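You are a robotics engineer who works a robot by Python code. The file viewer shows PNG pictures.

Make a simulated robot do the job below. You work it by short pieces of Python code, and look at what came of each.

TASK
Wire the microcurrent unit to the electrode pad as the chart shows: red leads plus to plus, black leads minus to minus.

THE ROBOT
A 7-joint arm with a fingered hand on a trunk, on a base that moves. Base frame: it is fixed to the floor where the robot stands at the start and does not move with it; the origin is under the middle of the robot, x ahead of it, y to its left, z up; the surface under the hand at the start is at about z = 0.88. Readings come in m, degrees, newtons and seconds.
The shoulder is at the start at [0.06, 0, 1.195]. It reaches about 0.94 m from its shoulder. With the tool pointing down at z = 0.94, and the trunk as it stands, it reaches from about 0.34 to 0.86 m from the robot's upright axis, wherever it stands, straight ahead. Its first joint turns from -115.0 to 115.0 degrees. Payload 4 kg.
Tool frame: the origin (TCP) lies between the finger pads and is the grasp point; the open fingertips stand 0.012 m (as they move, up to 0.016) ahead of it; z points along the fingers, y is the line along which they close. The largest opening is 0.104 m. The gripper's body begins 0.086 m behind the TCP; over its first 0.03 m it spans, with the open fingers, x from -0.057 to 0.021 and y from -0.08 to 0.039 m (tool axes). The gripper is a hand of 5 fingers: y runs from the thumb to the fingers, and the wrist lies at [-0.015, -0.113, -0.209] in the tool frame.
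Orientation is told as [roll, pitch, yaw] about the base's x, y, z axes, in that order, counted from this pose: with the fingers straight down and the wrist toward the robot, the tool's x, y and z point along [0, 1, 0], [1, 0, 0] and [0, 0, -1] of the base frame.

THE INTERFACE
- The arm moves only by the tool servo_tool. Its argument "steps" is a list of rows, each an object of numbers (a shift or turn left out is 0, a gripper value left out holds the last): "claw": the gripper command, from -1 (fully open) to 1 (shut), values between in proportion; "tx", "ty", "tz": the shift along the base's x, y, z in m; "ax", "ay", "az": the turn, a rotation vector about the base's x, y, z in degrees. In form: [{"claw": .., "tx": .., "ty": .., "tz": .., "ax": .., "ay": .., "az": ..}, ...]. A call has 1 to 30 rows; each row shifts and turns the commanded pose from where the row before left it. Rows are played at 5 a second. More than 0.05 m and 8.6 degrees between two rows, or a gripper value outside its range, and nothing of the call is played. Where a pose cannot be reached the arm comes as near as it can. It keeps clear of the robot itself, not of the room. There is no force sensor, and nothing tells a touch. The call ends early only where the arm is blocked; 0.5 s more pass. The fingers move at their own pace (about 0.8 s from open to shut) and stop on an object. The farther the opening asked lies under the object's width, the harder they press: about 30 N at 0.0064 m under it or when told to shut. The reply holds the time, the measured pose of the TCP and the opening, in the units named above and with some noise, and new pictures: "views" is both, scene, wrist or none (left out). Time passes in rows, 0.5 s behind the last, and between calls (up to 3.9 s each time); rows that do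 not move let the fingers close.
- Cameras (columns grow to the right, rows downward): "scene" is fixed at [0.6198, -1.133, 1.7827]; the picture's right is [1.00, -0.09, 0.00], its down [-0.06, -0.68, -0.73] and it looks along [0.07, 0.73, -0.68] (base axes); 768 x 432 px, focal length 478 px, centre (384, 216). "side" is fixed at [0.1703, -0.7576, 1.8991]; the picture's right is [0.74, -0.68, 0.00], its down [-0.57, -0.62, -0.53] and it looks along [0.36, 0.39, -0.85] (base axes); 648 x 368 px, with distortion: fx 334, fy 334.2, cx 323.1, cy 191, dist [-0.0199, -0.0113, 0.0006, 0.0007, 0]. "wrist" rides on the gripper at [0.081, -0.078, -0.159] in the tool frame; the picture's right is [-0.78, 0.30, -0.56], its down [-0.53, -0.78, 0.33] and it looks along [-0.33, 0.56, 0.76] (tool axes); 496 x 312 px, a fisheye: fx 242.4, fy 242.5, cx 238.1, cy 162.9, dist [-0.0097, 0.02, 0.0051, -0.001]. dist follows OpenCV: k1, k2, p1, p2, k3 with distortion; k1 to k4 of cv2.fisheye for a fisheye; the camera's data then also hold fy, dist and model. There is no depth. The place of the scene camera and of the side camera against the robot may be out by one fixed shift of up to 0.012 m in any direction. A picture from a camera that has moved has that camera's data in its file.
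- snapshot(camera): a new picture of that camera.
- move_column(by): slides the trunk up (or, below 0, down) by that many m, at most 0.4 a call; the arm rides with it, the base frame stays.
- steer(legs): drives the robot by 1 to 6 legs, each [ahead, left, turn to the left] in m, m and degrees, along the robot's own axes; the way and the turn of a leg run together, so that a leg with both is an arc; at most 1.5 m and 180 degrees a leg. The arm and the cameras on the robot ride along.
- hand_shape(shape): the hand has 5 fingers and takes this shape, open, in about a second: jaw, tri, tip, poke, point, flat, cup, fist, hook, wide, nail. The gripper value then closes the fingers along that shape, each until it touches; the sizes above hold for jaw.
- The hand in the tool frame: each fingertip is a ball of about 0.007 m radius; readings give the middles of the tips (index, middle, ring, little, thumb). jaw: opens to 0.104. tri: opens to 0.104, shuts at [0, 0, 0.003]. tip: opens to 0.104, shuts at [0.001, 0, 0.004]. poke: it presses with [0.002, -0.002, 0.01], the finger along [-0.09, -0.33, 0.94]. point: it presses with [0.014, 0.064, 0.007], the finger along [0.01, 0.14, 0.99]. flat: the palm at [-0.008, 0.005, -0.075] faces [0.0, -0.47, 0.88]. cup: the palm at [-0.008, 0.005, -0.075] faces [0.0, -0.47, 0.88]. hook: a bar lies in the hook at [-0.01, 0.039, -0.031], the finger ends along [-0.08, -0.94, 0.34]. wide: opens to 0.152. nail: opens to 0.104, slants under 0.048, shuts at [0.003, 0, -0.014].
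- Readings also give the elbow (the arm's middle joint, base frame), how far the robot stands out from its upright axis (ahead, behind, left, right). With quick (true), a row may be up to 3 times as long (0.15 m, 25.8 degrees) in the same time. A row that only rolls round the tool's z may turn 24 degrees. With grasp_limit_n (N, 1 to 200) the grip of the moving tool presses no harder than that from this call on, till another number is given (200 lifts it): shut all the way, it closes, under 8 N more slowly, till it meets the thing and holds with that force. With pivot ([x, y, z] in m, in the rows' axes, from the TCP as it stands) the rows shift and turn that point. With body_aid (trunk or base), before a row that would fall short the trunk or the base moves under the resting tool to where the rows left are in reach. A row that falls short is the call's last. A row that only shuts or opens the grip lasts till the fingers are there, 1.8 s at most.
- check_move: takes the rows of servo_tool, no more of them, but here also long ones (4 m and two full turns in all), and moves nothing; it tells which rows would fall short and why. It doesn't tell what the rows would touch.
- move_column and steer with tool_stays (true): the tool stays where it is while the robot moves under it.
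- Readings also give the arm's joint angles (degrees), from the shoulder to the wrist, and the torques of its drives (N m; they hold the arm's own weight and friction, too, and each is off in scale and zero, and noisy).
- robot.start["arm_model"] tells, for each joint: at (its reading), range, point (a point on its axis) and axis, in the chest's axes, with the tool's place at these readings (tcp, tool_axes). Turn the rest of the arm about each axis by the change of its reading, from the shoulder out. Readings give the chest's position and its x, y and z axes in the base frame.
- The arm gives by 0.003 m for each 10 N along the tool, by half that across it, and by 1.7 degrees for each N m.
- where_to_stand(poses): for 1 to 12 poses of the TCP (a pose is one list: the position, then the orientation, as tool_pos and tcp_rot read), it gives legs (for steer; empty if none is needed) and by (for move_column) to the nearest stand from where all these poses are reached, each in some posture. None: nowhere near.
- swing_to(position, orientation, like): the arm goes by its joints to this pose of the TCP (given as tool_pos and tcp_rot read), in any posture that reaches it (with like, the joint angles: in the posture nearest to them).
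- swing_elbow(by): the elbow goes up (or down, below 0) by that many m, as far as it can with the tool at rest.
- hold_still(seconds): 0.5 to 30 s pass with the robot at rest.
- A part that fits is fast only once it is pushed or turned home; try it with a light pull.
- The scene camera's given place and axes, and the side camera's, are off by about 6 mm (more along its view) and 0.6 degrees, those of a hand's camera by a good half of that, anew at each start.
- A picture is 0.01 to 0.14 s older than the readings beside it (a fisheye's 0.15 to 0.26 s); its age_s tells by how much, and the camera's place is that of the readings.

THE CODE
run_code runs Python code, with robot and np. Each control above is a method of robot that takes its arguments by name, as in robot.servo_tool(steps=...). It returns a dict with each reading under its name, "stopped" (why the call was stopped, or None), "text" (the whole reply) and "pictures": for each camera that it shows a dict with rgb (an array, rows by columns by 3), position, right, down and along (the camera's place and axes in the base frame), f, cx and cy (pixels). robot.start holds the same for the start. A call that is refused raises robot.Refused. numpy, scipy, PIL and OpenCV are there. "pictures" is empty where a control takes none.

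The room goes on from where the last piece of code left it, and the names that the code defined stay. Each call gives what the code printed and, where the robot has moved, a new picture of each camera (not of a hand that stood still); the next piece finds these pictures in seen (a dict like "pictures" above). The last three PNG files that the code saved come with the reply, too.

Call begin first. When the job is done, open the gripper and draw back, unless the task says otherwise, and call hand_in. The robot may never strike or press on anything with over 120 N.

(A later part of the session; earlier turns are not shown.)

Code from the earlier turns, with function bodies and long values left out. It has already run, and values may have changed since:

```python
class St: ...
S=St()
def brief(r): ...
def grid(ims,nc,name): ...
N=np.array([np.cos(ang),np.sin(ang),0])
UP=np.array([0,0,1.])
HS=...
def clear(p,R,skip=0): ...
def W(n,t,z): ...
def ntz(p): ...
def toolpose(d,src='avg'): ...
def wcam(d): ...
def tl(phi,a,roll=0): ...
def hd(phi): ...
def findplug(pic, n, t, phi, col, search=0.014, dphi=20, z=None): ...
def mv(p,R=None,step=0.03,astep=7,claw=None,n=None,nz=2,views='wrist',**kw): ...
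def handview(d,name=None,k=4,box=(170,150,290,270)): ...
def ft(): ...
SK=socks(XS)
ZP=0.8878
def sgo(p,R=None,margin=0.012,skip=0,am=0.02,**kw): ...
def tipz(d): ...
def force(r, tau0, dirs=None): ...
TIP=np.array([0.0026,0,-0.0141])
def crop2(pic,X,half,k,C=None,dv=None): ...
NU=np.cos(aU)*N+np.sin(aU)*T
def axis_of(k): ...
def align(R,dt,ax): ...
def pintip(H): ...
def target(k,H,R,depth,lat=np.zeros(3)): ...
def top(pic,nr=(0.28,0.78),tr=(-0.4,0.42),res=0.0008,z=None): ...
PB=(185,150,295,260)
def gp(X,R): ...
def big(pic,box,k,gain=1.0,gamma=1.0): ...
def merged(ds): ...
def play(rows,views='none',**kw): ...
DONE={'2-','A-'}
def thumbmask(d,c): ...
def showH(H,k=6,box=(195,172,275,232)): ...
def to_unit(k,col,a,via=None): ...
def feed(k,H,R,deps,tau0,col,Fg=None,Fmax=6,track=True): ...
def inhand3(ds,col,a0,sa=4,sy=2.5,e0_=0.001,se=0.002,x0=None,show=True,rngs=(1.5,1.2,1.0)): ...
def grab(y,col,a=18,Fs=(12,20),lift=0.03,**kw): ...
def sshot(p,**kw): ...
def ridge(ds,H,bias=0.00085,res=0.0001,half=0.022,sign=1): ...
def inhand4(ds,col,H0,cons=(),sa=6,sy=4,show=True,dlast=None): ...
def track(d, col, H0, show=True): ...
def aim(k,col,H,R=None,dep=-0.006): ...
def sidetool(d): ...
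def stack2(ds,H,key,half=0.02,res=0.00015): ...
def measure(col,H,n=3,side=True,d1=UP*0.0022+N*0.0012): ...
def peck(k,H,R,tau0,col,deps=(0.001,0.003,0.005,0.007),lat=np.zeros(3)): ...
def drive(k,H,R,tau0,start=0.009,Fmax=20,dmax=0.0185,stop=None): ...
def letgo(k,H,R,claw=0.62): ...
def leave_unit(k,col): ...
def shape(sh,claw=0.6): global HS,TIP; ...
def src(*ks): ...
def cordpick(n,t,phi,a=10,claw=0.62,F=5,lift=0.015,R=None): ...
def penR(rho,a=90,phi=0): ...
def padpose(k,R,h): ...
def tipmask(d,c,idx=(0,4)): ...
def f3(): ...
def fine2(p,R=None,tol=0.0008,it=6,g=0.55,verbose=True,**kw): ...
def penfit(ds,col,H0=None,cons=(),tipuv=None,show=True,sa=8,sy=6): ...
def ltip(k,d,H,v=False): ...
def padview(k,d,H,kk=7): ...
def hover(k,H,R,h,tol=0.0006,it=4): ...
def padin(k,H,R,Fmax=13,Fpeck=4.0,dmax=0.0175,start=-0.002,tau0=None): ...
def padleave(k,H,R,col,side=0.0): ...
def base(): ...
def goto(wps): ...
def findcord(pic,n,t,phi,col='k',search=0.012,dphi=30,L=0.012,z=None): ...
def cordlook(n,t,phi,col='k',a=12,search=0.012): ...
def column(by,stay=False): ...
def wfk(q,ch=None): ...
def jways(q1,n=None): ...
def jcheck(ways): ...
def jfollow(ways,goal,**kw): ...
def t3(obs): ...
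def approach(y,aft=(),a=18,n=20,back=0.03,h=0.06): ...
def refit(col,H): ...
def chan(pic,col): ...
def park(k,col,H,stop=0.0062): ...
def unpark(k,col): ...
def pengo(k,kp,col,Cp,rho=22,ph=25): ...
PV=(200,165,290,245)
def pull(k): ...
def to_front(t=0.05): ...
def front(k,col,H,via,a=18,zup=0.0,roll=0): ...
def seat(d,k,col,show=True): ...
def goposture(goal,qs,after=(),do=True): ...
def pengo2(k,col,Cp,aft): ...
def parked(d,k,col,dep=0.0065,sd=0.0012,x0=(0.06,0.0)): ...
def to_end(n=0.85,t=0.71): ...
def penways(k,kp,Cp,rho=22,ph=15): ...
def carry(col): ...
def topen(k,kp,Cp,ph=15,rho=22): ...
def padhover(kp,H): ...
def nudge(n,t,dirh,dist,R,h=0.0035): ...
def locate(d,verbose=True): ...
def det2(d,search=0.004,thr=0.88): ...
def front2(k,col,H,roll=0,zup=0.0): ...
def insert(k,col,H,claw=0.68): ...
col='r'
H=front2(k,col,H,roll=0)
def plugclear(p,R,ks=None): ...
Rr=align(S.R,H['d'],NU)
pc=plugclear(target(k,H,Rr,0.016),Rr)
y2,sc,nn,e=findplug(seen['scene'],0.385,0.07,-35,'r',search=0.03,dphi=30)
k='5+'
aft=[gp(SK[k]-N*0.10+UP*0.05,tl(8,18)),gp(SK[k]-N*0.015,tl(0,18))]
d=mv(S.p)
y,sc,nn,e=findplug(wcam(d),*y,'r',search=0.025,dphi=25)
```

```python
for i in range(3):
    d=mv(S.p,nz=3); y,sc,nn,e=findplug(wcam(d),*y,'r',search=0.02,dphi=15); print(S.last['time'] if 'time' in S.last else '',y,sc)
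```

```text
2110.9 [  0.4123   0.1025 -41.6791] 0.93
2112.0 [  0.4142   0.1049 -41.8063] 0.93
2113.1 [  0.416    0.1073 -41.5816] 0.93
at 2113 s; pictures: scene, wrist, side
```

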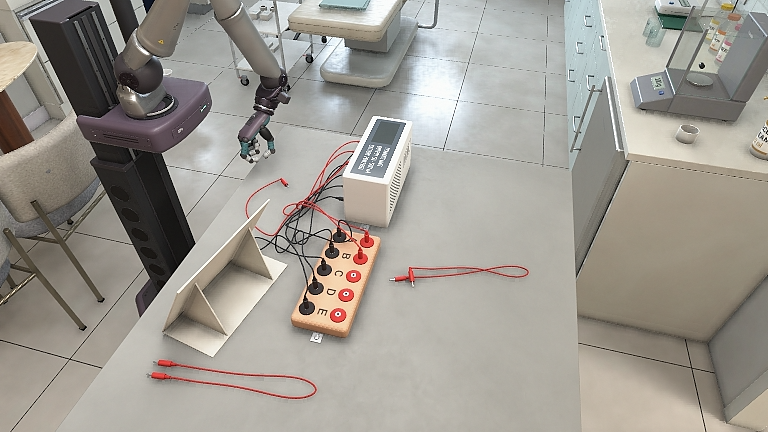

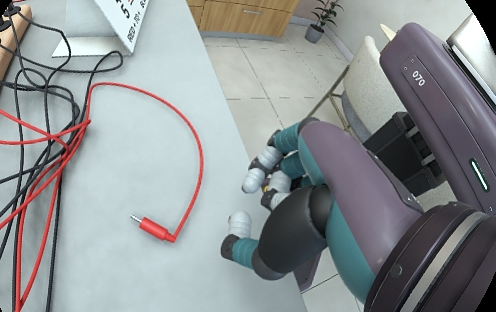

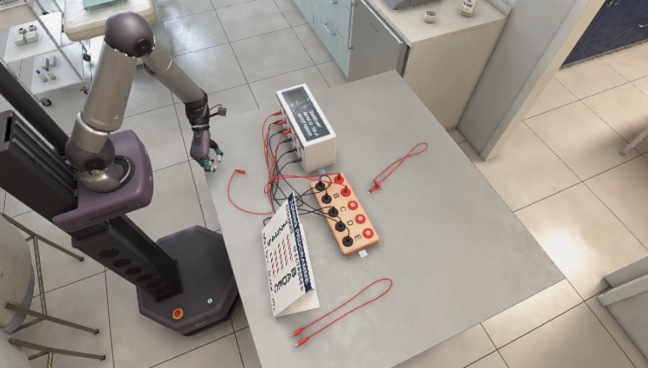

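```python
def chase(y,v,t0,col,a=18,claw=0.54,Fs=(12,20),lift=0.03):
    y=np.array(y,float); v=np.array(v,float); S.off=np.zeros(3); lg=[]
    def pred(t): return y+np.r_[v*(t-t0),0]
    def GG(yy): R=tl(yy[2],a); return W(yy[0],yy[1],ZP)-hd(yy[2])*0.001-R@(TIP+[0,-0.0012,0]),R
    tn=S.last['time']+(3.9 if S.fresh else 0)
    G,R=GG(pred(tn+2)); d=mv(G+UP*0.04-hd(y[2])*0.02,R,claw=claw,nz=1,grasp_limit_n=200)
    for i,h in enumerate((0.024,0.02,None)):
        tn=S.last['time']-0.2; yn,sc,nn,e=findplug(wcam(d),*pred(tn),col,search=0.016 if i==0 else 0.006,dphi=10 if i==0 else 5)
        if sc<0.6: raise RuntimeError('plug unsure %s'%sc)
        v=(yn[:2]-y[:2])/(tn-t0) if i==0 else 0.5*v+0.5*(yn[:2]-y[:2])/(tn-t0); y=yn; t0=tn; lg.append('%s %.2f v %s'%(y.round(4),sc,(v*1e3).round(1)))
        if i>0: S.off=np.clip(S.off+0.6*(S.p-S.off-toolpose(d)[0]),-0.005,0.005)
        if h is None: break
        G,R=GG(pred(tn+(3.6 if i==0 else 2.6))); d=mv(G+UP*h+S.off,R,step=0.012,nz=1)
    print('\n'.join(lg)); G,R=GG(pred(S.last['time']+1.4))
    c=clear(G,R,skip=2); c.pop('table')
    if min(c.values())<0.004: raise RuntimeError('pick too near %s'%c)
    tau0=np.array(S.last['joint torques']); d=mv(G+S.off+UP*0.003,R,step=0.006,nz=0); lg=[]; ims=[handview(d,box=PB,k=3)]
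    for i in range(5):
        z=tipz(d); f=force(S.last,tau0,UP)[0]; lg.append('%.1f/%.1f'%(z*1e3,f))
        if f>3 or z<0.0009: break
        d=mv(S.p-UP*np.clip(z-0.0004,0.0008,0.002),nz=0)
    print('down',' '.join(lg)); ims.append(handview(d,box=PB,k=3))
    play([dict(claw=1)],grasp_limit_n=5); d=mv(S.p+UP*0.004,nz=0); print(ft()); ims.append(handview(d,box=PB,k=3))
    for F in Fs: play([dict(claw=1.0)]*2,grasp_limit_n=F)
    d=mv(S.p+UP*lift,step=0.01,nz=1); print(ft()); H=inhand3([d],col,a); S.ims=ims+[showH(H,4)]; grid(S.ims,4,'a.png'); S.y=y
    if S.last['opening']<0.001: raise RuntimeError('not held')
    return d,H
S.fresh=True
d,H=chase(y,[0.0017,0.0022],2112.9,col); brief(S.last)
```

```text
[  0.4291   0.1196 -42.05  ] 0.93 v [2.5 2.4]
[  0.4306   0.121  -41.8281] 0.96 v [1.8 1.7]
[  0.4296   0.1224 -41.863 ] 0.95 v [0.3 1.7]
down 2.7/0.3 0.6/0.0
open 0.0049 idx [0.0038, 0.009, -0.0132] thb [0.0036, -0.0129, -0.0153]
open 0.0038 idx [0.0037, 0.0083, -0.0123] thb [0.0036, -0.0118, -0.0155]
inhand s 0.9 y -0.1 e 2.3 a 14.2 yaw -0.4 n 27 rms 0.19 tip [29.8 -2.2 -4.9] open 0.0038
t 2127.1 pos [ 0.4455 -0.0265  0.9088] rot [18.3, 0.1, -151.2] open 0.0038 q [-7.4, 51.8, 19.1, 104.0, 132.5, -68.3, 16.8] stop None
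at 2127 s; pictures: scene, wrist, side, a.png
```

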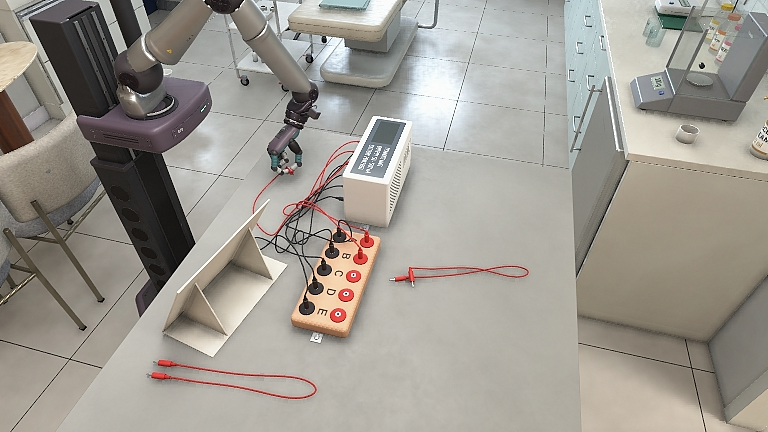

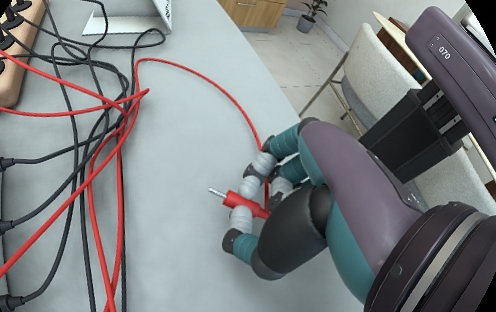

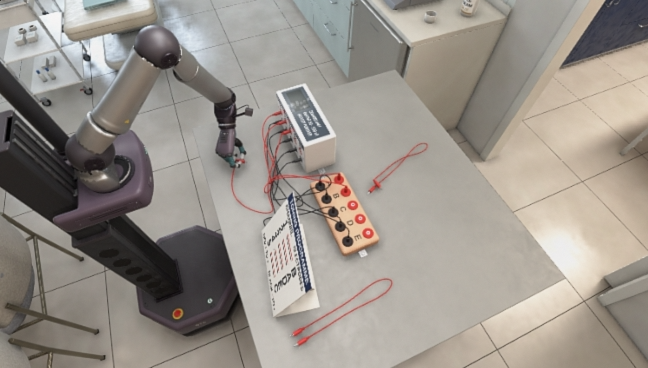

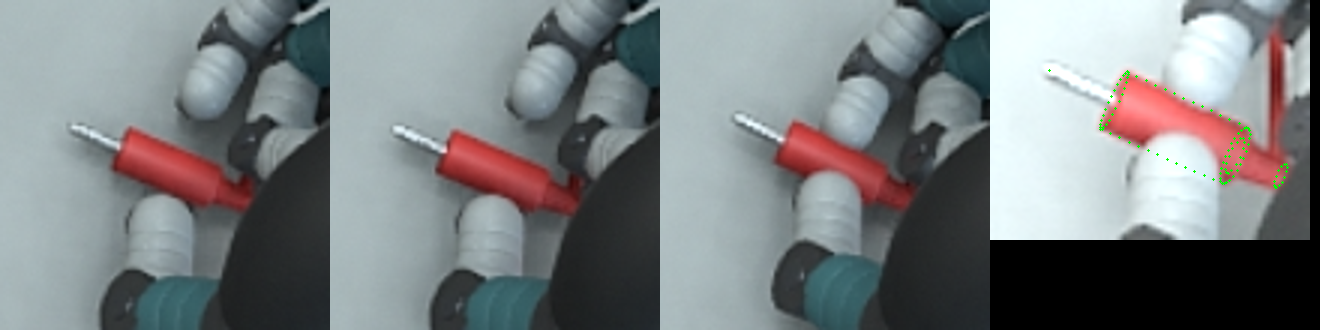

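```python
k='5+'; H=front2(k,col,H,roll=0)
```

```text
49 [  5.  51.  17.  91. 107. -55. -26.] margin 32 clear 0.095 err 0.0000 elbow 0.22 L 1.4
  49 [  5.  51.  18.  91. 107. -55. -26.] margin 32 clear 0.095 err 0.0000 elbow 0.22 L 1.5
  49 [  6.  51.  18.  91. 106. -55. -25.] margin 31 clear 0.095 err 0.0000 elbow 0.22 L 1.5
t 2130.4 pos [ 0.5196 -0.1338  1.0035] rot [17.9, 0.3, -101.5] open 0.0033 q [8.4, 33.9, 18.7, 112.6, 102.7, -47.8, -23.7] stop None
  track dC [ 0.4 -0.1  0.3] da -0.3 dyaw 0.8 n 23 rms 0.48 dtip [0.4 0.3 0.1]
  track dC [0.1 0.1 0. ] da -0.3 dyaw 1.2 n 23 rms 0.43 dtip [ 0.1  0.7 -0.1]
  ridge [(np.float64(-0.6), 117), (np.float64(-0.6), 101)]
fused C [  4.6  -2.2 -11.3] e 2.0 a 15.3 yaw 4.0 sc 0.993 n 23 rms 0.41 tip [30.4 -0.3 -4.3] [-0.6  0.2  0.4  1.   0.1  0.3 -0.3]
  ridge [(np.float64(-0.1), 114), (np.float64(0.1), 146)]
fused C [  4.8  -2.3 -11.6] e 1.7 a 16.4 yaw 4.4 sc 0.994 n 23 rms 0.40 tip [30.4 -0.3 -4. ] [-0.7  0.1  0.2  1.1  0.2  0.3 -0.4]
open 3.3 idx [  3.7   8.3 -12.3] mid [ -8.8  -3.5 -58.8] thb [  4.3 -11.2 -14.7]
t 2133.9 pos [ 0.527  -0.1395  0.9569] rot [14.5, 0.2, -109.9] open 0.0033 q [6.1, 43.8, 17.8, 104.8, 107.2, -53.8, -21.3] stop None
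at 2134 s; pictures: scene, wrist, side, b.png
```

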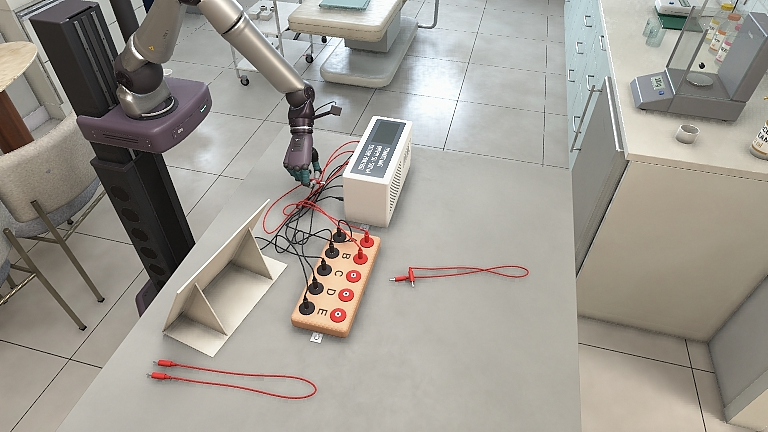

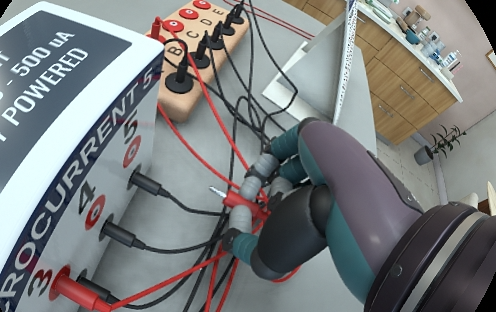

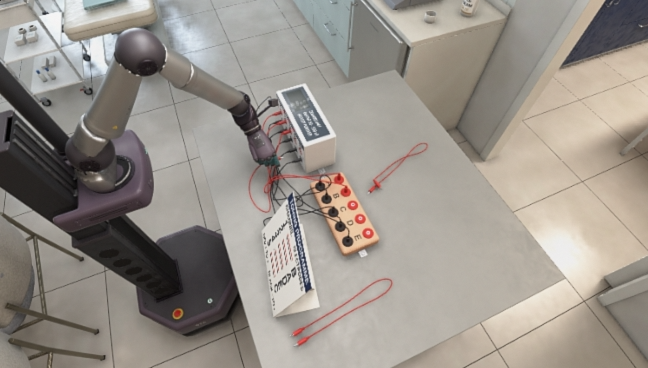

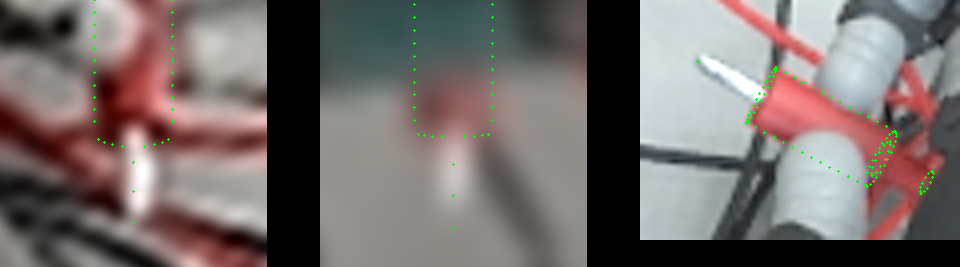

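```python
if park(k,col,H): Cp,dp=unpark(k,col); print(ntz(Cp),dp); brief(S.last)
```

```text
clear {'table': 0.086, 'unit': 0.006, 'pad': 0.078, 'chart': 0.185, 'chartback': 0.222}
  track dC [-0.4 -0.2 -0.1] da -0.1 dyaw -0.1 n 27 rms 0.23 dtip [-0.4 -0.3 -0.1]
aim [-2.6 -1.1 -0. ]
[ 2.3 -0.7 -0.4]/0.0 [ 3.5 -0.5 -0.1]/0.2 [ 5.2  0.9 -0.1]/3.2 [ 6.  -0.   0.3]/3.6 [ 7.6  0.3 -0.1]/1.8 open 2.9 idx [  3.7   8.3 -12.3] mid [ -8.8  -3.5 -58.8] thb [  1.7 -12.1 -15.7]
seat 5+ [-7.3 -0.3 -0. ] 33 0.38
depth 6.1 lean 2.9 5.8 deg [ 0.4 -0.2] 33 0.46
[0.6132 0.0464 0.9702] [ 0.9207 -0.3772 -0.1002]
t 2147.5 pos [ 0.5439 -0.146   1.0025] rot [33.1, 0.4, -104.5] open 0.0201 q [3.8, 36.3, 12.7, 115.5, 83.0, -44.2, 6.0] stop None
at 2148 s; pictures: scene, wrist, side, b.png, a.png
```

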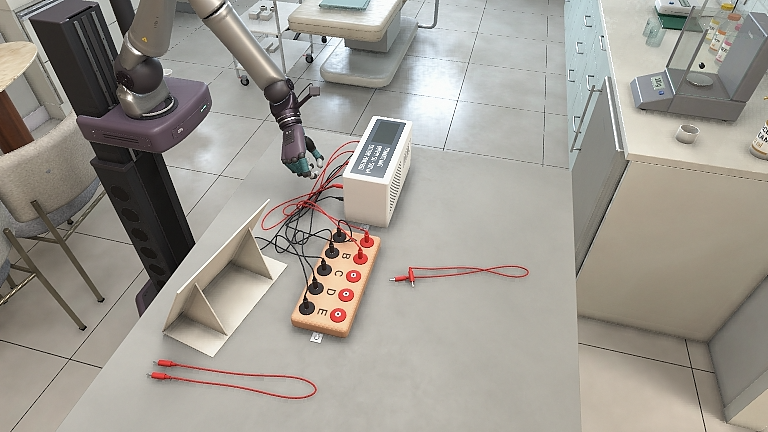

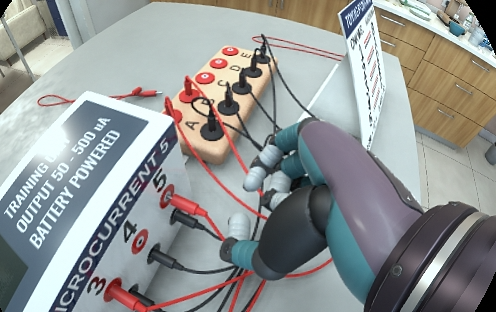

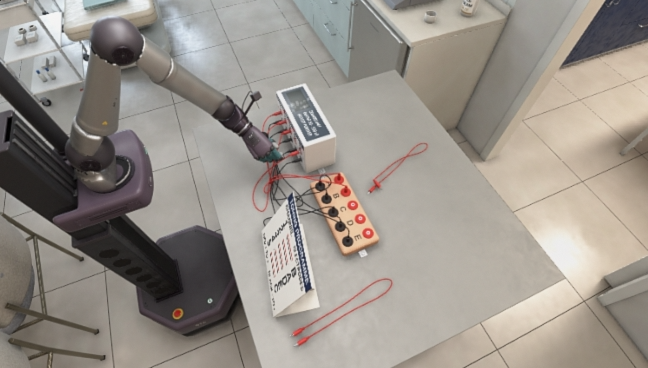

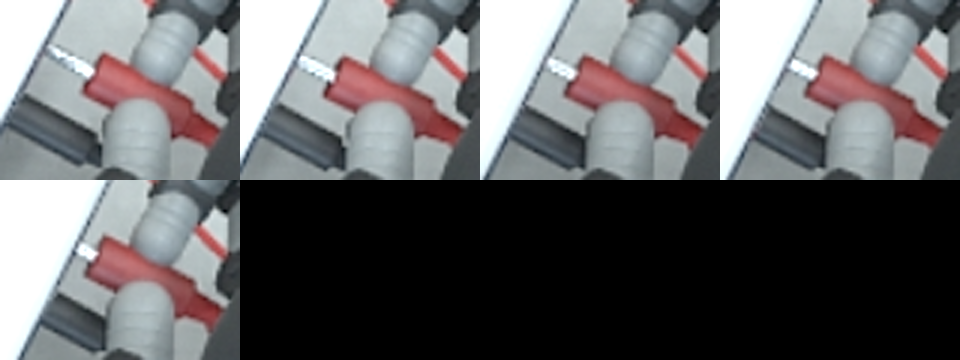

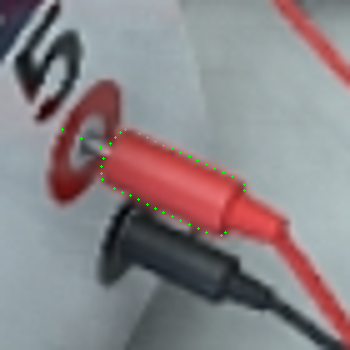

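```python
Cn=SK[k]-NU*((SK[k]-Cp)@NU); Cp=0.3*Cp+0.7*Cn
kp='D+'; aft=topen(k,kp,Cp,ph=40); print(pengo2(k,col,Cp,aft), S.Ct, S.fit)
```

```text
50 [  8.  56.  15. 117.  38. -78.  93.] margin 31 clear 0.122 err 0.0000 elbow 0.20 L 1.3
  49 [  8.  56.  15. 117.  38. -78.  93.] margin 33 clear 0.122 err 0.0000 elbow 0.20 L 1.3
  49 [  3.  55.  11. 117.  40. -76.  96.] margin 33 clear 0.122 err 0.0000 elbow 0.20 L 1.4
t 2149.9 pos [ 0.57   -0.1723  1.0216] rot [90.1, 22.4, -109.1] open 0.0228 q [8.1, 55.7, 15.7, 118.1, 37.9, -78.9, 93.3] stop None
elbow [0.3474, -0.0322, 1.3931] [2.4, 54.8, 9.4, 118.0, 39.8, -75.9, 97.2] None
sim [ 14.  76. -32.  44.  20.  31.  22.] mg 30 cl 0.048 err 0.0001 hand 0.024
  err [3.2 1.4 0.8] [2.3 1.3 0.6]
  err [-0.5 -1.9 -0.7] [-0.3 -0.8 -0.2] [-0.3 -0.5 -0.2]
parked depth 8.3 lean 3.1 -2.7 [ 0.6 -0.7] 33 0.65 tool C [  0.8  -2.2 -11.2] d [0.065 0.039 0.997]
False [ 0.0008 -0.0022 -0.0112] (33, 0.6466967219069216)
at 2157 s; pictures: scene, wrist, side, a.png
```

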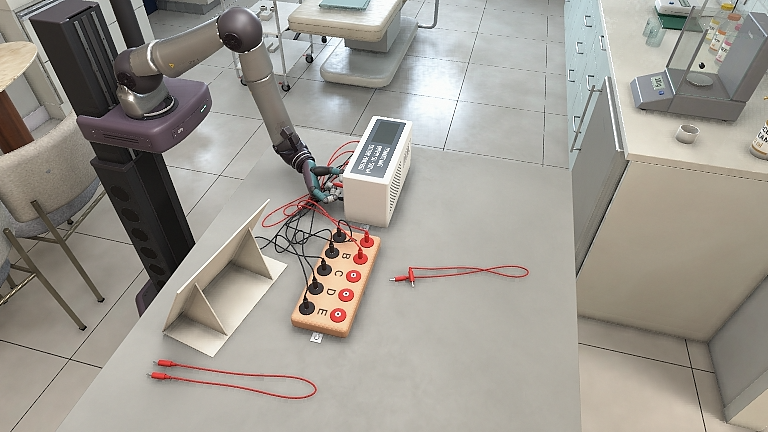

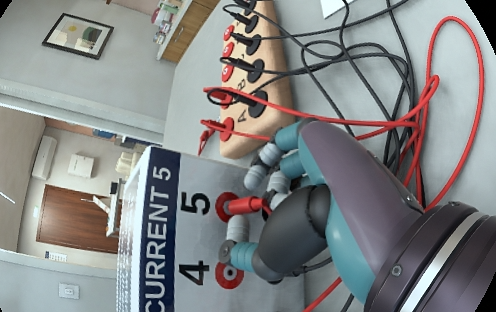

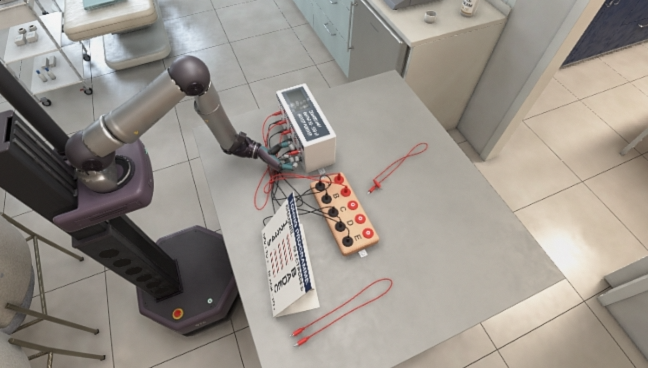

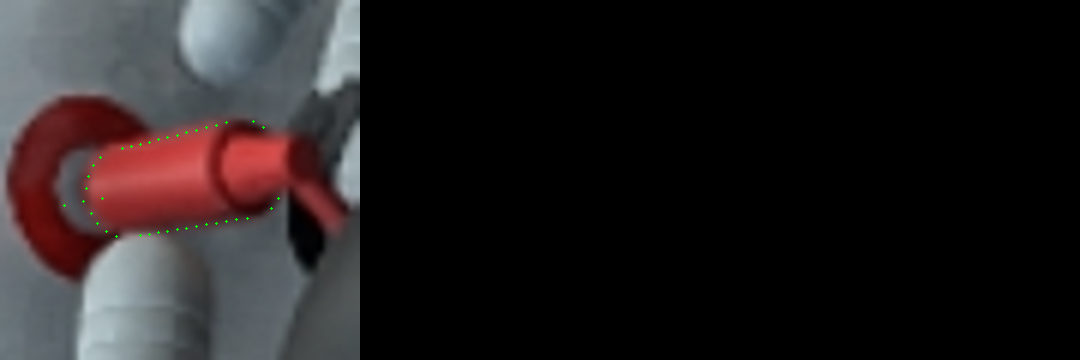

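```python
R=aft[0][1]; G=toolpose(S.d)[0]+R@np.array([-0.0014,0.0004,0]); d=fine2(G,R,it=4,step=0.004,tol=0.0005); Ct,dt=parked(d,k,col,S.dep0); 
grid(S.ims+[big(d['wrist'],PV,4,1.15,0.8)],2,'b.png'); print(Ct,S.fit); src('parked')
```

```text
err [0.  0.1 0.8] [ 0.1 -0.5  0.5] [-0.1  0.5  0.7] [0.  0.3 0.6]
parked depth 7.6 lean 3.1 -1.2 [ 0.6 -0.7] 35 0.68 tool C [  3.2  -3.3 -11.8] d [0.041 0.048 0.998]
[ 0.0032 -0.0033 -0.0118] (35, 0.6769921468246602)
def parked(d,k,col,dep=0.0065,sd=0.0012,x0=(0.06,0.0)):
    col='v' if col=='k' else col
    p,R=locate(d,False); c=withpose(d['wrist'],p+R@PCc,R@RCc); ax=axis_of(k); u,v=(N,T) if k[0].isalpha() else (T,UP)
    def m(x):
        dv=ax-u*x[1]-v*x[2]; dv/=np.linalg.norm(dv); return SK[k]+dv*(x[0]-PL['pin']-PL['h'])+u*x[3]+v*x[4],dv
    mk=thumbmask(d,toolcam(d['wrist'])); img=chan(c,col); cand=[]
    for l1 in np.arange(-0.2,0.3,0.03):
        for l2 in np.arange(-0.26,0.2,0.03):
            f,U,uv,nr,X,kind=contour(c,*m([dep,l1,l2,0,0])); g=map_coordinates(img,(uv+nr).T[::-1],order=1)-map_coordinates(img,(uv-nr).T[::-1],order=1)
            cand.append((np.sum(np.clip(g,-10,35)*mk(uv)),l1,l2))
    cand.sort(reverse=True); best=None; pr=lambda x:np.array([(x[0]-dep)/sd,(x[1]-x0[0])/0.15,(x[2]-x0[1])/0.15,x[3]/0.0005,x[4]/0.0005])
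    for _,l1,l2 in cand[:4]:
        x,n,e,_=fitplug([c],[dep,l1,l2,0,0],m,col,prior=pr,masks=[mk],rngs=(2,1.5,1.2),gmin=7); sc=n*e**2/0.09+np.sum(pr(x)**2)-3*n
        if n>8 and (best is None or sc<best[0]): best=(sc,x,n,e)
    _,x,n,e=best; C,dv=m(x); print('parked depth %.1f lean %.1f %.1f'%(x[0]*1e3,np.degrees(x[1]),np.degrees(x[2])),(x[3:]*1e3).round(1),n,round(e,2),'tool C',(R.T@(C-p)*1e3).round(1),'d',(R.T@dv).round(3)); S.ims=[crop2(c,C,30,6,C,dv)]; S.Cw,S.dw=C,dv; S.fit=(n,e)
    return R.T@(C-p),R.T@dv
at 2159 s; pictures: scene, wrist, side, b.png
```

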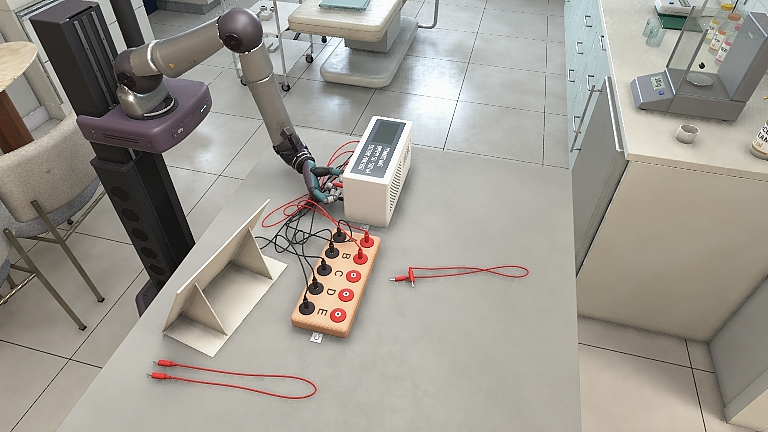

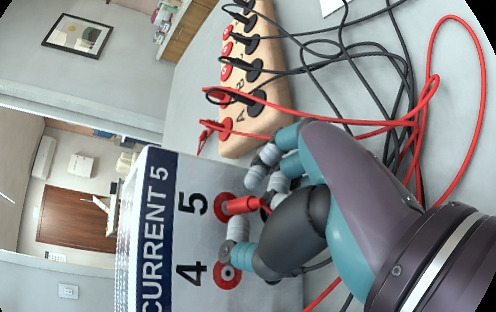

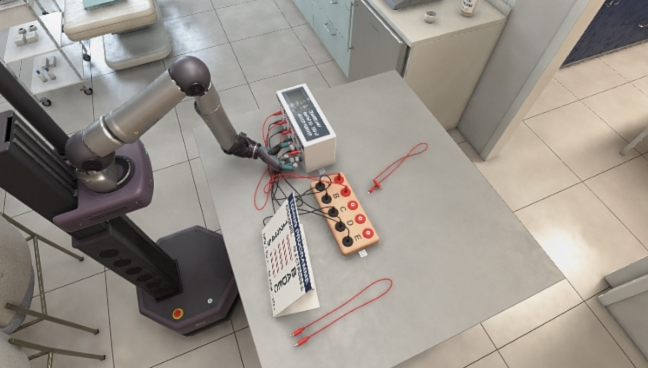

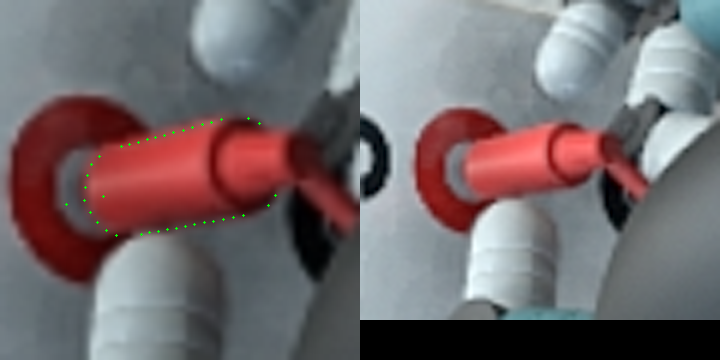

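```python
pull(k)
```

```text
open 4.7 idx [  3.3   8.8 -11.7] mid [ -7.8  -4.8 -55.7] thb [  2.9 -12.6 -14.9]
open 2.5 idx [  4.2   7.2 -12. ] mid [ -7.9  -2.  -58.5] thb [  1.1 -12.9 -15.5] [-0.8 -3.1  0.3]
open 1.9 idx [  3.6   8.1 -11.2] mid [ -7.9  -2.  -58.5] thb [  1.1 -12.9 -15.5] [ 0.4  0.9 -0.7] [-16.3   1.2   1.6]
at 2165 s; pictures: scene, wrist, side, a.png
```

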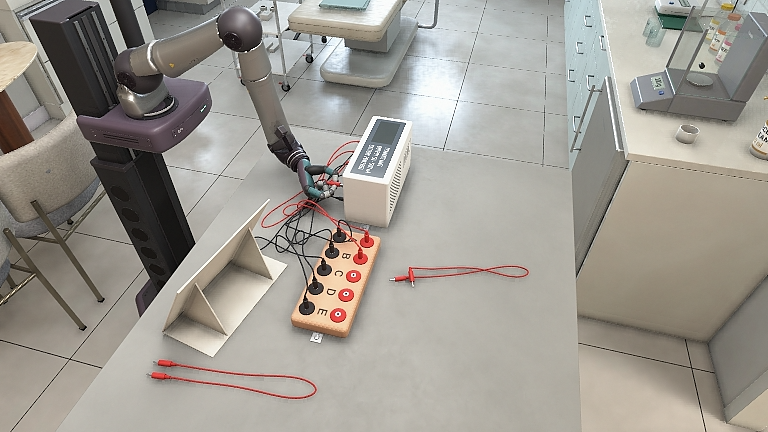

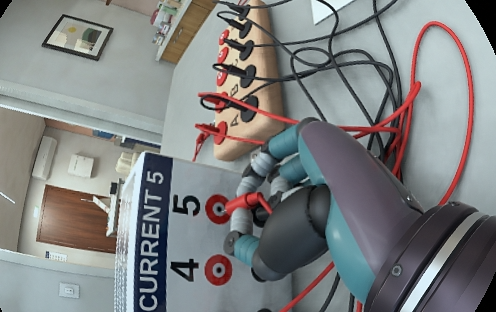

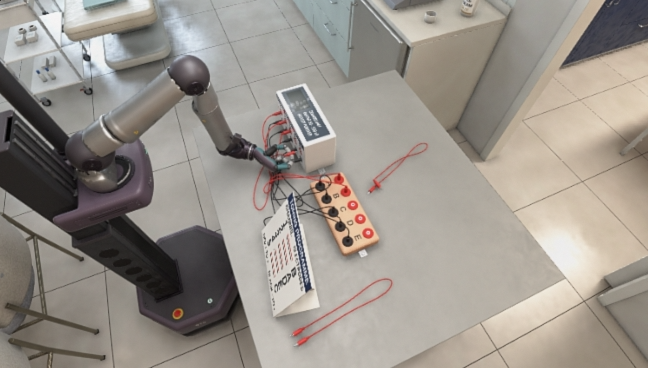

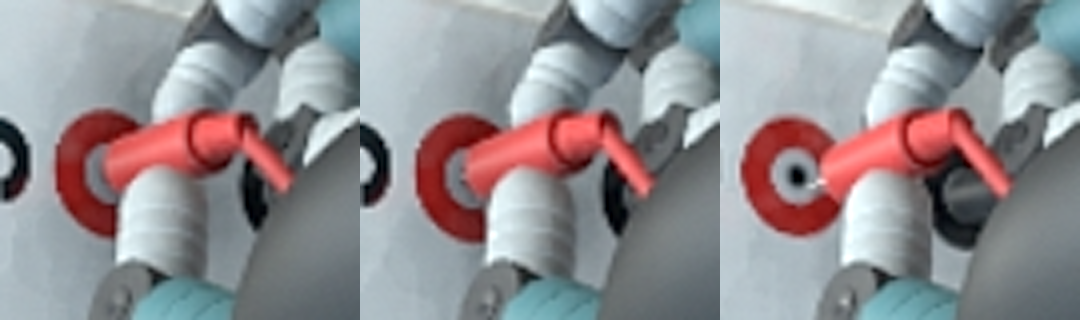

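```python
d=mv(S.p,nz=3); print(f3()); H0=penfit([d],col)
f=np.array(S.last['fingertips'])
if np.linalg.norm(f[0]-f[4])>0.0195 and S.last['opening']>0.0012:
    H=carry(col); k=kp; R=padhover(k,H); print(S.bias)
```

```text
open 1.9 idx [  3.6   8.1 -11.2] mid [ -7.9  -2.  -58.5] thb [  1.1 -12.9 -15.5]
pen C [  3.8  -1.7 -11.7] a 90.2 yaw -4.6 sc 0.979 n 19 rms 0.23 tip [ 3.7 -3.8 15. ] [-1.2 -1.   0.  -0.8 -1.   0.3]
open 1.9 idx [  4.5   7.5 -10.7] mid [ -7.9  -2.  -58.5] thb [  1.1 -12.9 -15.5]
pen C [  4.4  -2.6 -11.2] a 92.6 yaw -1.7 sc 1.007 n 18 rms 0.29 tip [ 3.2 -3.4 15.5] [-1.4 -0.2  0.3 -0.3  0.3  0.3]
t 2174.9 pos [ 0.5877 -0.4792  1.0057] rot [0.0, 0.1, -69.5] open 0.0019 q [13.7, 66.3, -30.4, 49.1, 16.2, 34.8, 21.1] stop None
{'table': 0.048, 'unit': 0.138, 'pad': 0.008, 'chart': 0.051, 'chartback': 0.112} (array([ 15.315 ,  75.291 , -28.2375,  47.0844,  18.2282,  25.1315,  22.317 ]), 45.084401875260525, 0.036, np.float64(9.768252704527633e-06))
hover err [ 1.7 -0.7 -0.8] [ 0.5 -0.9  0.5]
{'table': 0.229, 'unit': 0.168, 'pad': 0.188, 'chart': 0.06, 'chartback': 0.139}
open 1.9 idx [  4.5   7.5 -10.7] mid [ -7.9  -2.  -58.5] thb [  1.1 -12.9 -15.5]
[-0.0006 -0.0009  0.0002]
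at 2178 s; pictures: scene, wrist, side, a.png, b.png
```

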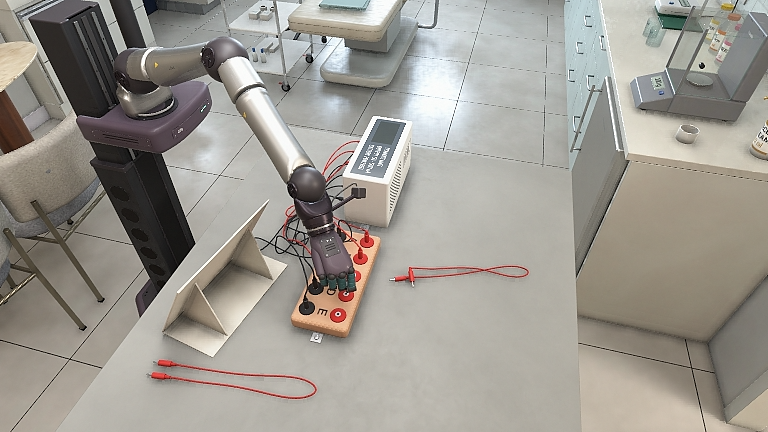

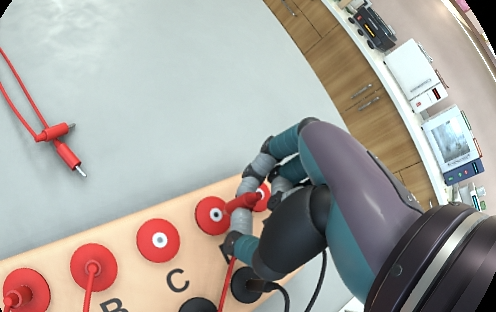

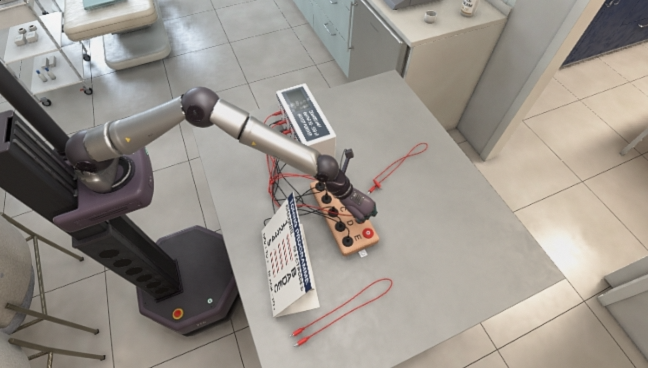

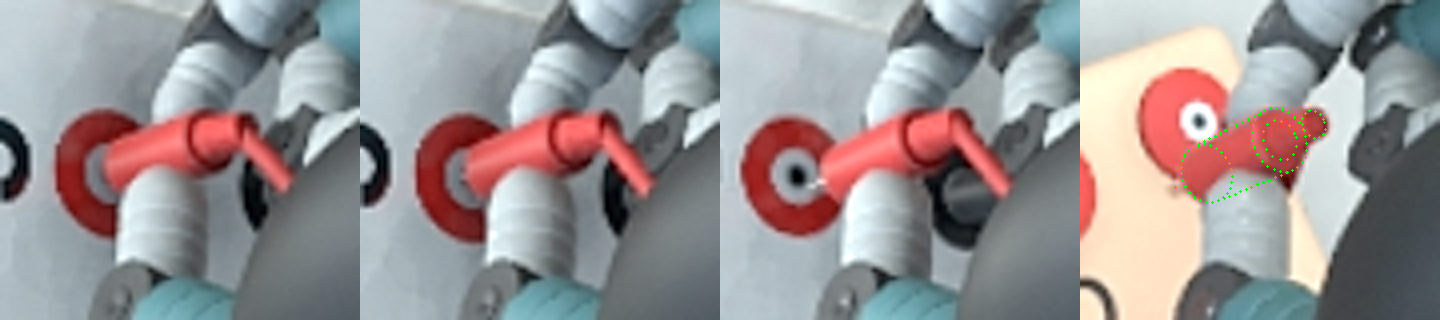

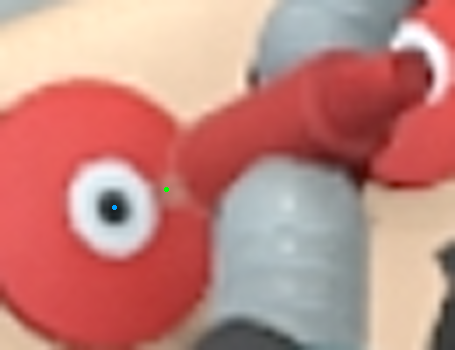

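```python
S.tgt=k; ds=[]
for i in range(3): d=mv(S.p,nz=0); locate(d); ds.append(d)
S.tgt=None
H2=penfit(ds,col,H0=H); H3=penfit(ds,col,H0=H,tipuv=np.array([222.0,211.7])); print(PV,pintip(H)*1e3,pintip(H2)*1e3,pintip(H3)*1e3)
grid([padview(k,d,H,7),padview(k,d,H3,7),big(merged(ds)['wrist'],(212,198,242,222),14,1.1,0.8)],3,'a.png')
```

```text
locate ['C+', 'D+'] [ 0.  -0.2  0.5] [-0.01  0.   -0.04] rms 0.05
  locate ['C+', 'D+'] [ 0.2 -0.   0.6] [-0.01  0.   -0.04] rms 0.05
  locate ['C+', 'D+'] [ 0.1 -0.   0.3] [-0.    0.   -0.03] rms 0.04
pen C [  4.4  -2.5 -11.4] a 92.2 yaw -3.0 sc 1.003 n 18 rms 0.25 tip [ 3.4 -3.9 15.3] [-1.4 -0.4  0.3 -0.5  0.1  0.3]
pen C [  4.4  -2.3 -11.3] a 90.7 yaw -3.9 sc 0.987 n 16 rms 0.28 tip [ 4.1 -4.2 15.4] [-1.4 -0.6  0.1 -0.7 -0.7  0.3  0.7  0.5]
(200, 165, 290, 245) [ 3.2141 -3.3666 15.5397] [ 3.3782 -3.8958 15.3471] [ 4.112 -4.187 15.393]
at 2179 s; pictures: scene, wrist, side, a.png
```

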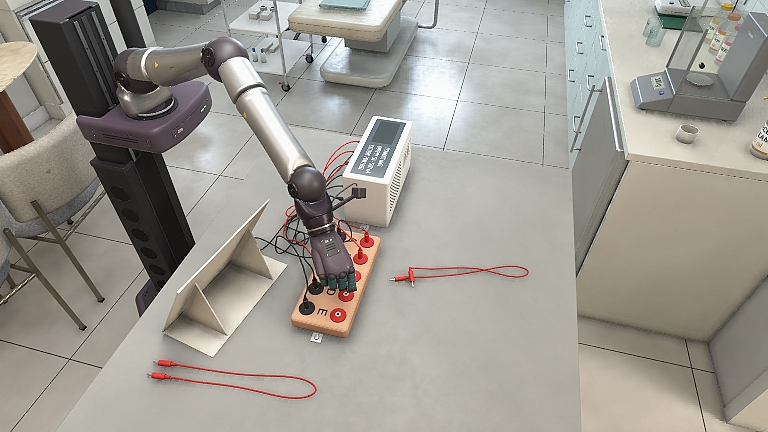

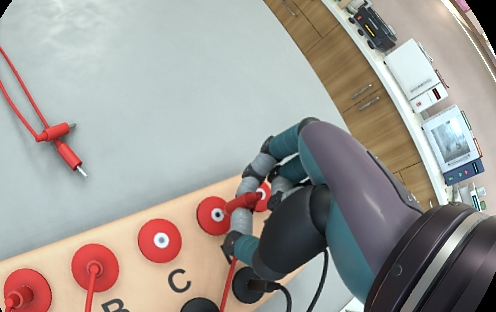

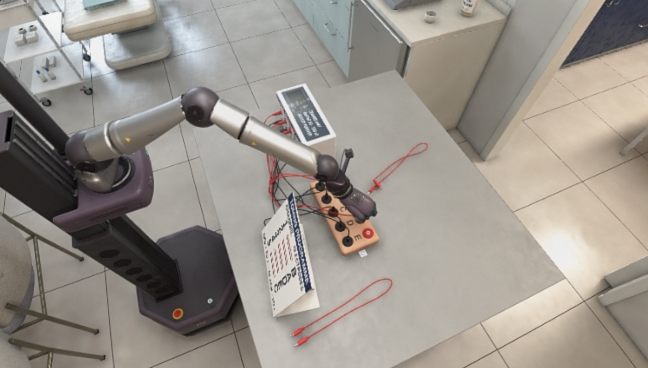

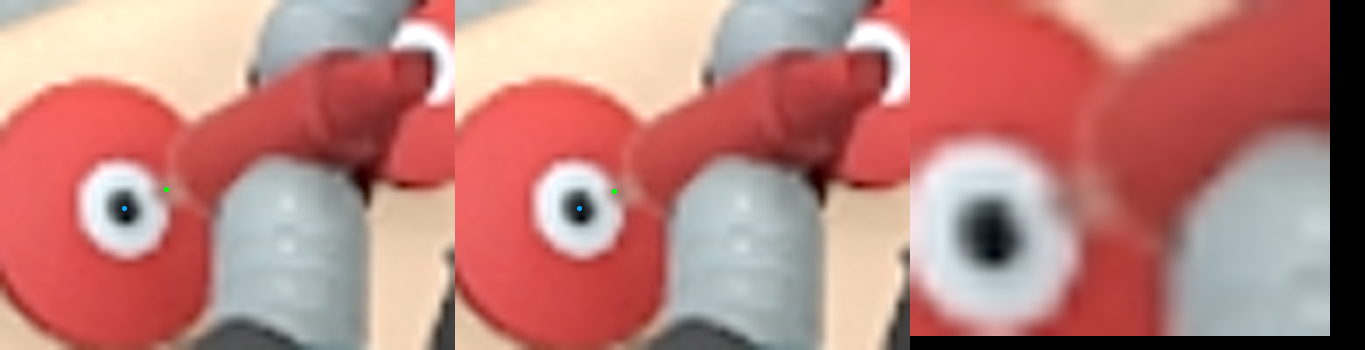

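```python
H=H3; print(ntz(ltip(k,d,H))*1e3)
R=align(S.R,H['d'],-UP); print(plugclear(target(k,H,R,0.016),R)); d=hover(k,H,R,0.005,it=5); padview(k,d,H,7).save('b.png'); d=padin(k,H,R,Fmax=12.5)
```

```text
[ 0.2555  3.1604 13.5994]
{'C-': 0.027, 'D-': 0.03, 'E-': 0.035}
hover err [-0.1 -1.1 -0. ] [ 0.5 -0.2 -0.4]
dep -2 z -3.5 lat [-0.2 -0.8] F [ 0.1 -0.4  0.1] open 0.0019
dep 0 z -1.4 lat [ 0.3 -0.6] F [-0.4  0.3  1. ] open 0.0019
dep 2 z 1.0 lat [-0.5 -1.7] F [-0.7  0.4  1.5] open 0.0019
dep 4 z 3.3 lat [ 0.3 -0.4] F [-1.5  1.3  2.7] open 0.0019
dep 6 z 5.2 lat [-0.  -0.1] F [0.3 0.2 3.3] open 0.0022
dep 8 z 5.3 lat [ 0. -0.] F [-0.2  0.1  4.8] open 0.0022
dep 10 z 7.9 lat [ 0.1 -0.3] F [ 0.8 -1.   4.3] open 0.0022
dep 12 z 9.3 lat [-0.1 -0.4] F [ 0.1 -0.7  6.3] open 0.0022
dep 14 z 9.7 lat [ 0.4 -0.1] F [-1.  -0.2  8.2] open 0.0023
dep 16 z 9.8 lat [0.7 0.2] F [-2.5 -0.1 10. ] open 0.0024
dep 18 z 14.0 lat [ 0.7 -0.6] F [-3.2 -0.1  8.9] open 0.0026
dep 20 z 14.7 lat [0.4 0. ] F [-0.9 -2.   9.7] open 0.0026
dep 22 z 14.7 lat [0.6 0.2] F [-3.6 -0.7 14.2] open 0.0026
at 2188 s; pictures: scene, wrist, side, b.png, a.png
```

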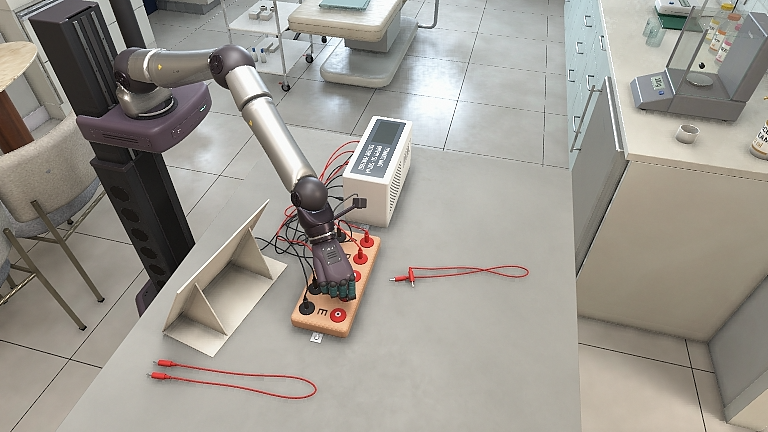

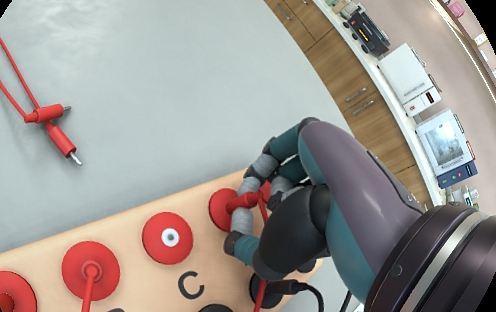

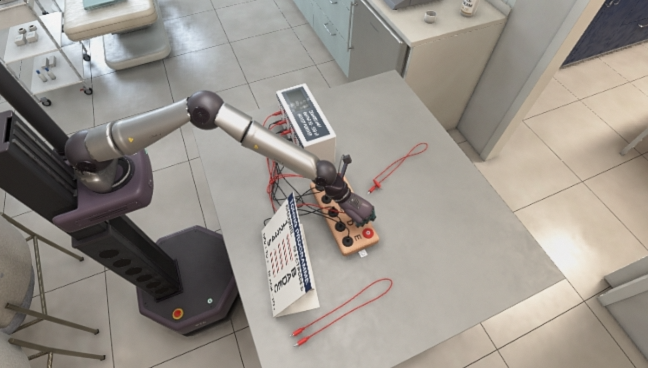

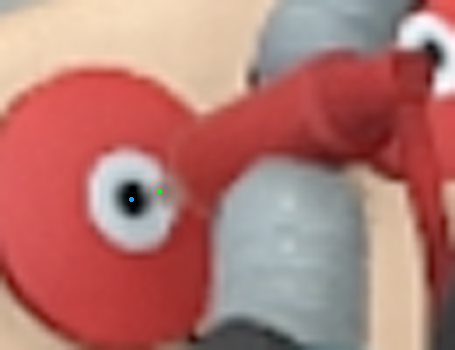

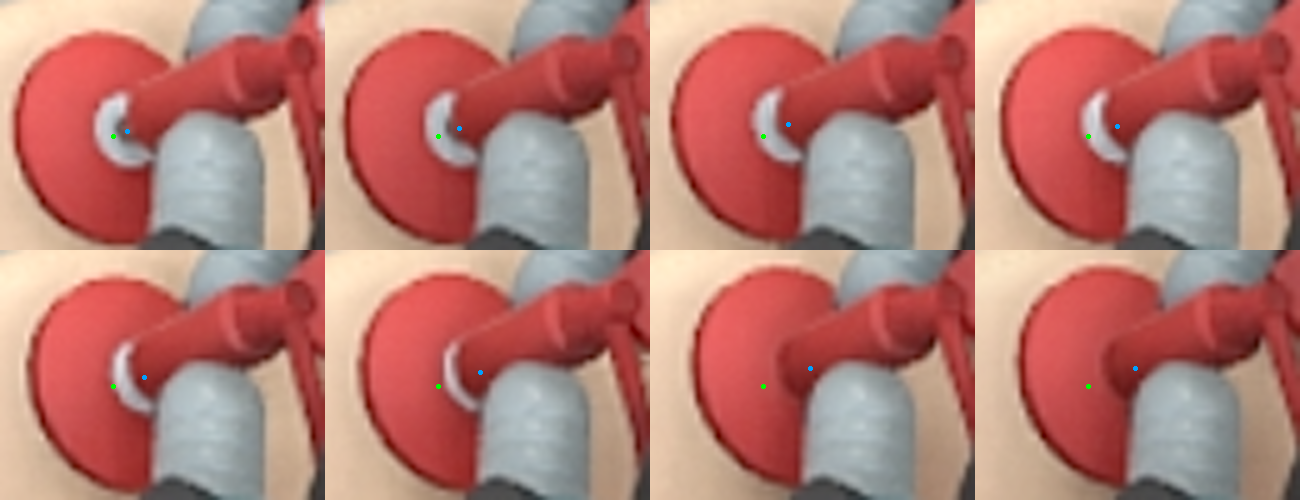

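```python
d=padleave(k,H,R,col); S.bias=np.zeros(3); crop2(wcam(d),SK['D+'],60,5).save('a.png')
mv(S.p+UP*0.06,step=0.02,nz=0,views='none'); sgo(W(0.69,-0.12,1.13),tl(42,5)); sgo(W(0.52,0.06,1.16),tl(55,15)); brief(S.last)
def ray(pic,u,v,z=0):
    dv=pic['along']+pic['right']*(u-pic['cx'])/pic['f']+pic['down']*(v-pic['cy'])/pic['f']; p=np.array(pic['position']); return ntz(p+dv*(z-p[2])/dv[2])
sc_=robot.snapshot(camera='scene')['pictures']['scene']; sc_={k_:(np.array(v) if k_ in('along','right','down','position') else v) for k_,v in sc_.items()}
for uv in ((84,329),(103,299)): print(ray(sc_,*uv))
big(sc_,(0,60,260,432),3,1.0,0.9).save('b.png')
sd_=robot.snapshot(camera='side')['pictures']['side']; top(sd_,(-0.8,0.5),(-1.1,0.6),0.002,z=0).save('c.png')
```

```text
t 2198.7 pos [ 0.5118 -0.1159  1.1616] rot [15.0, 0.2, -54.4] open 0.0238 q [-33.8, 7.4, -41.5, 115.5, -5.0, 20.2, 38.7] stop None
[-0.598  -0.0354  0.    ]
[-0.6244  0.1244  0.    ]
at 2199 s; pictures: scene, wrist, side, a.png, b.png, c.png
```

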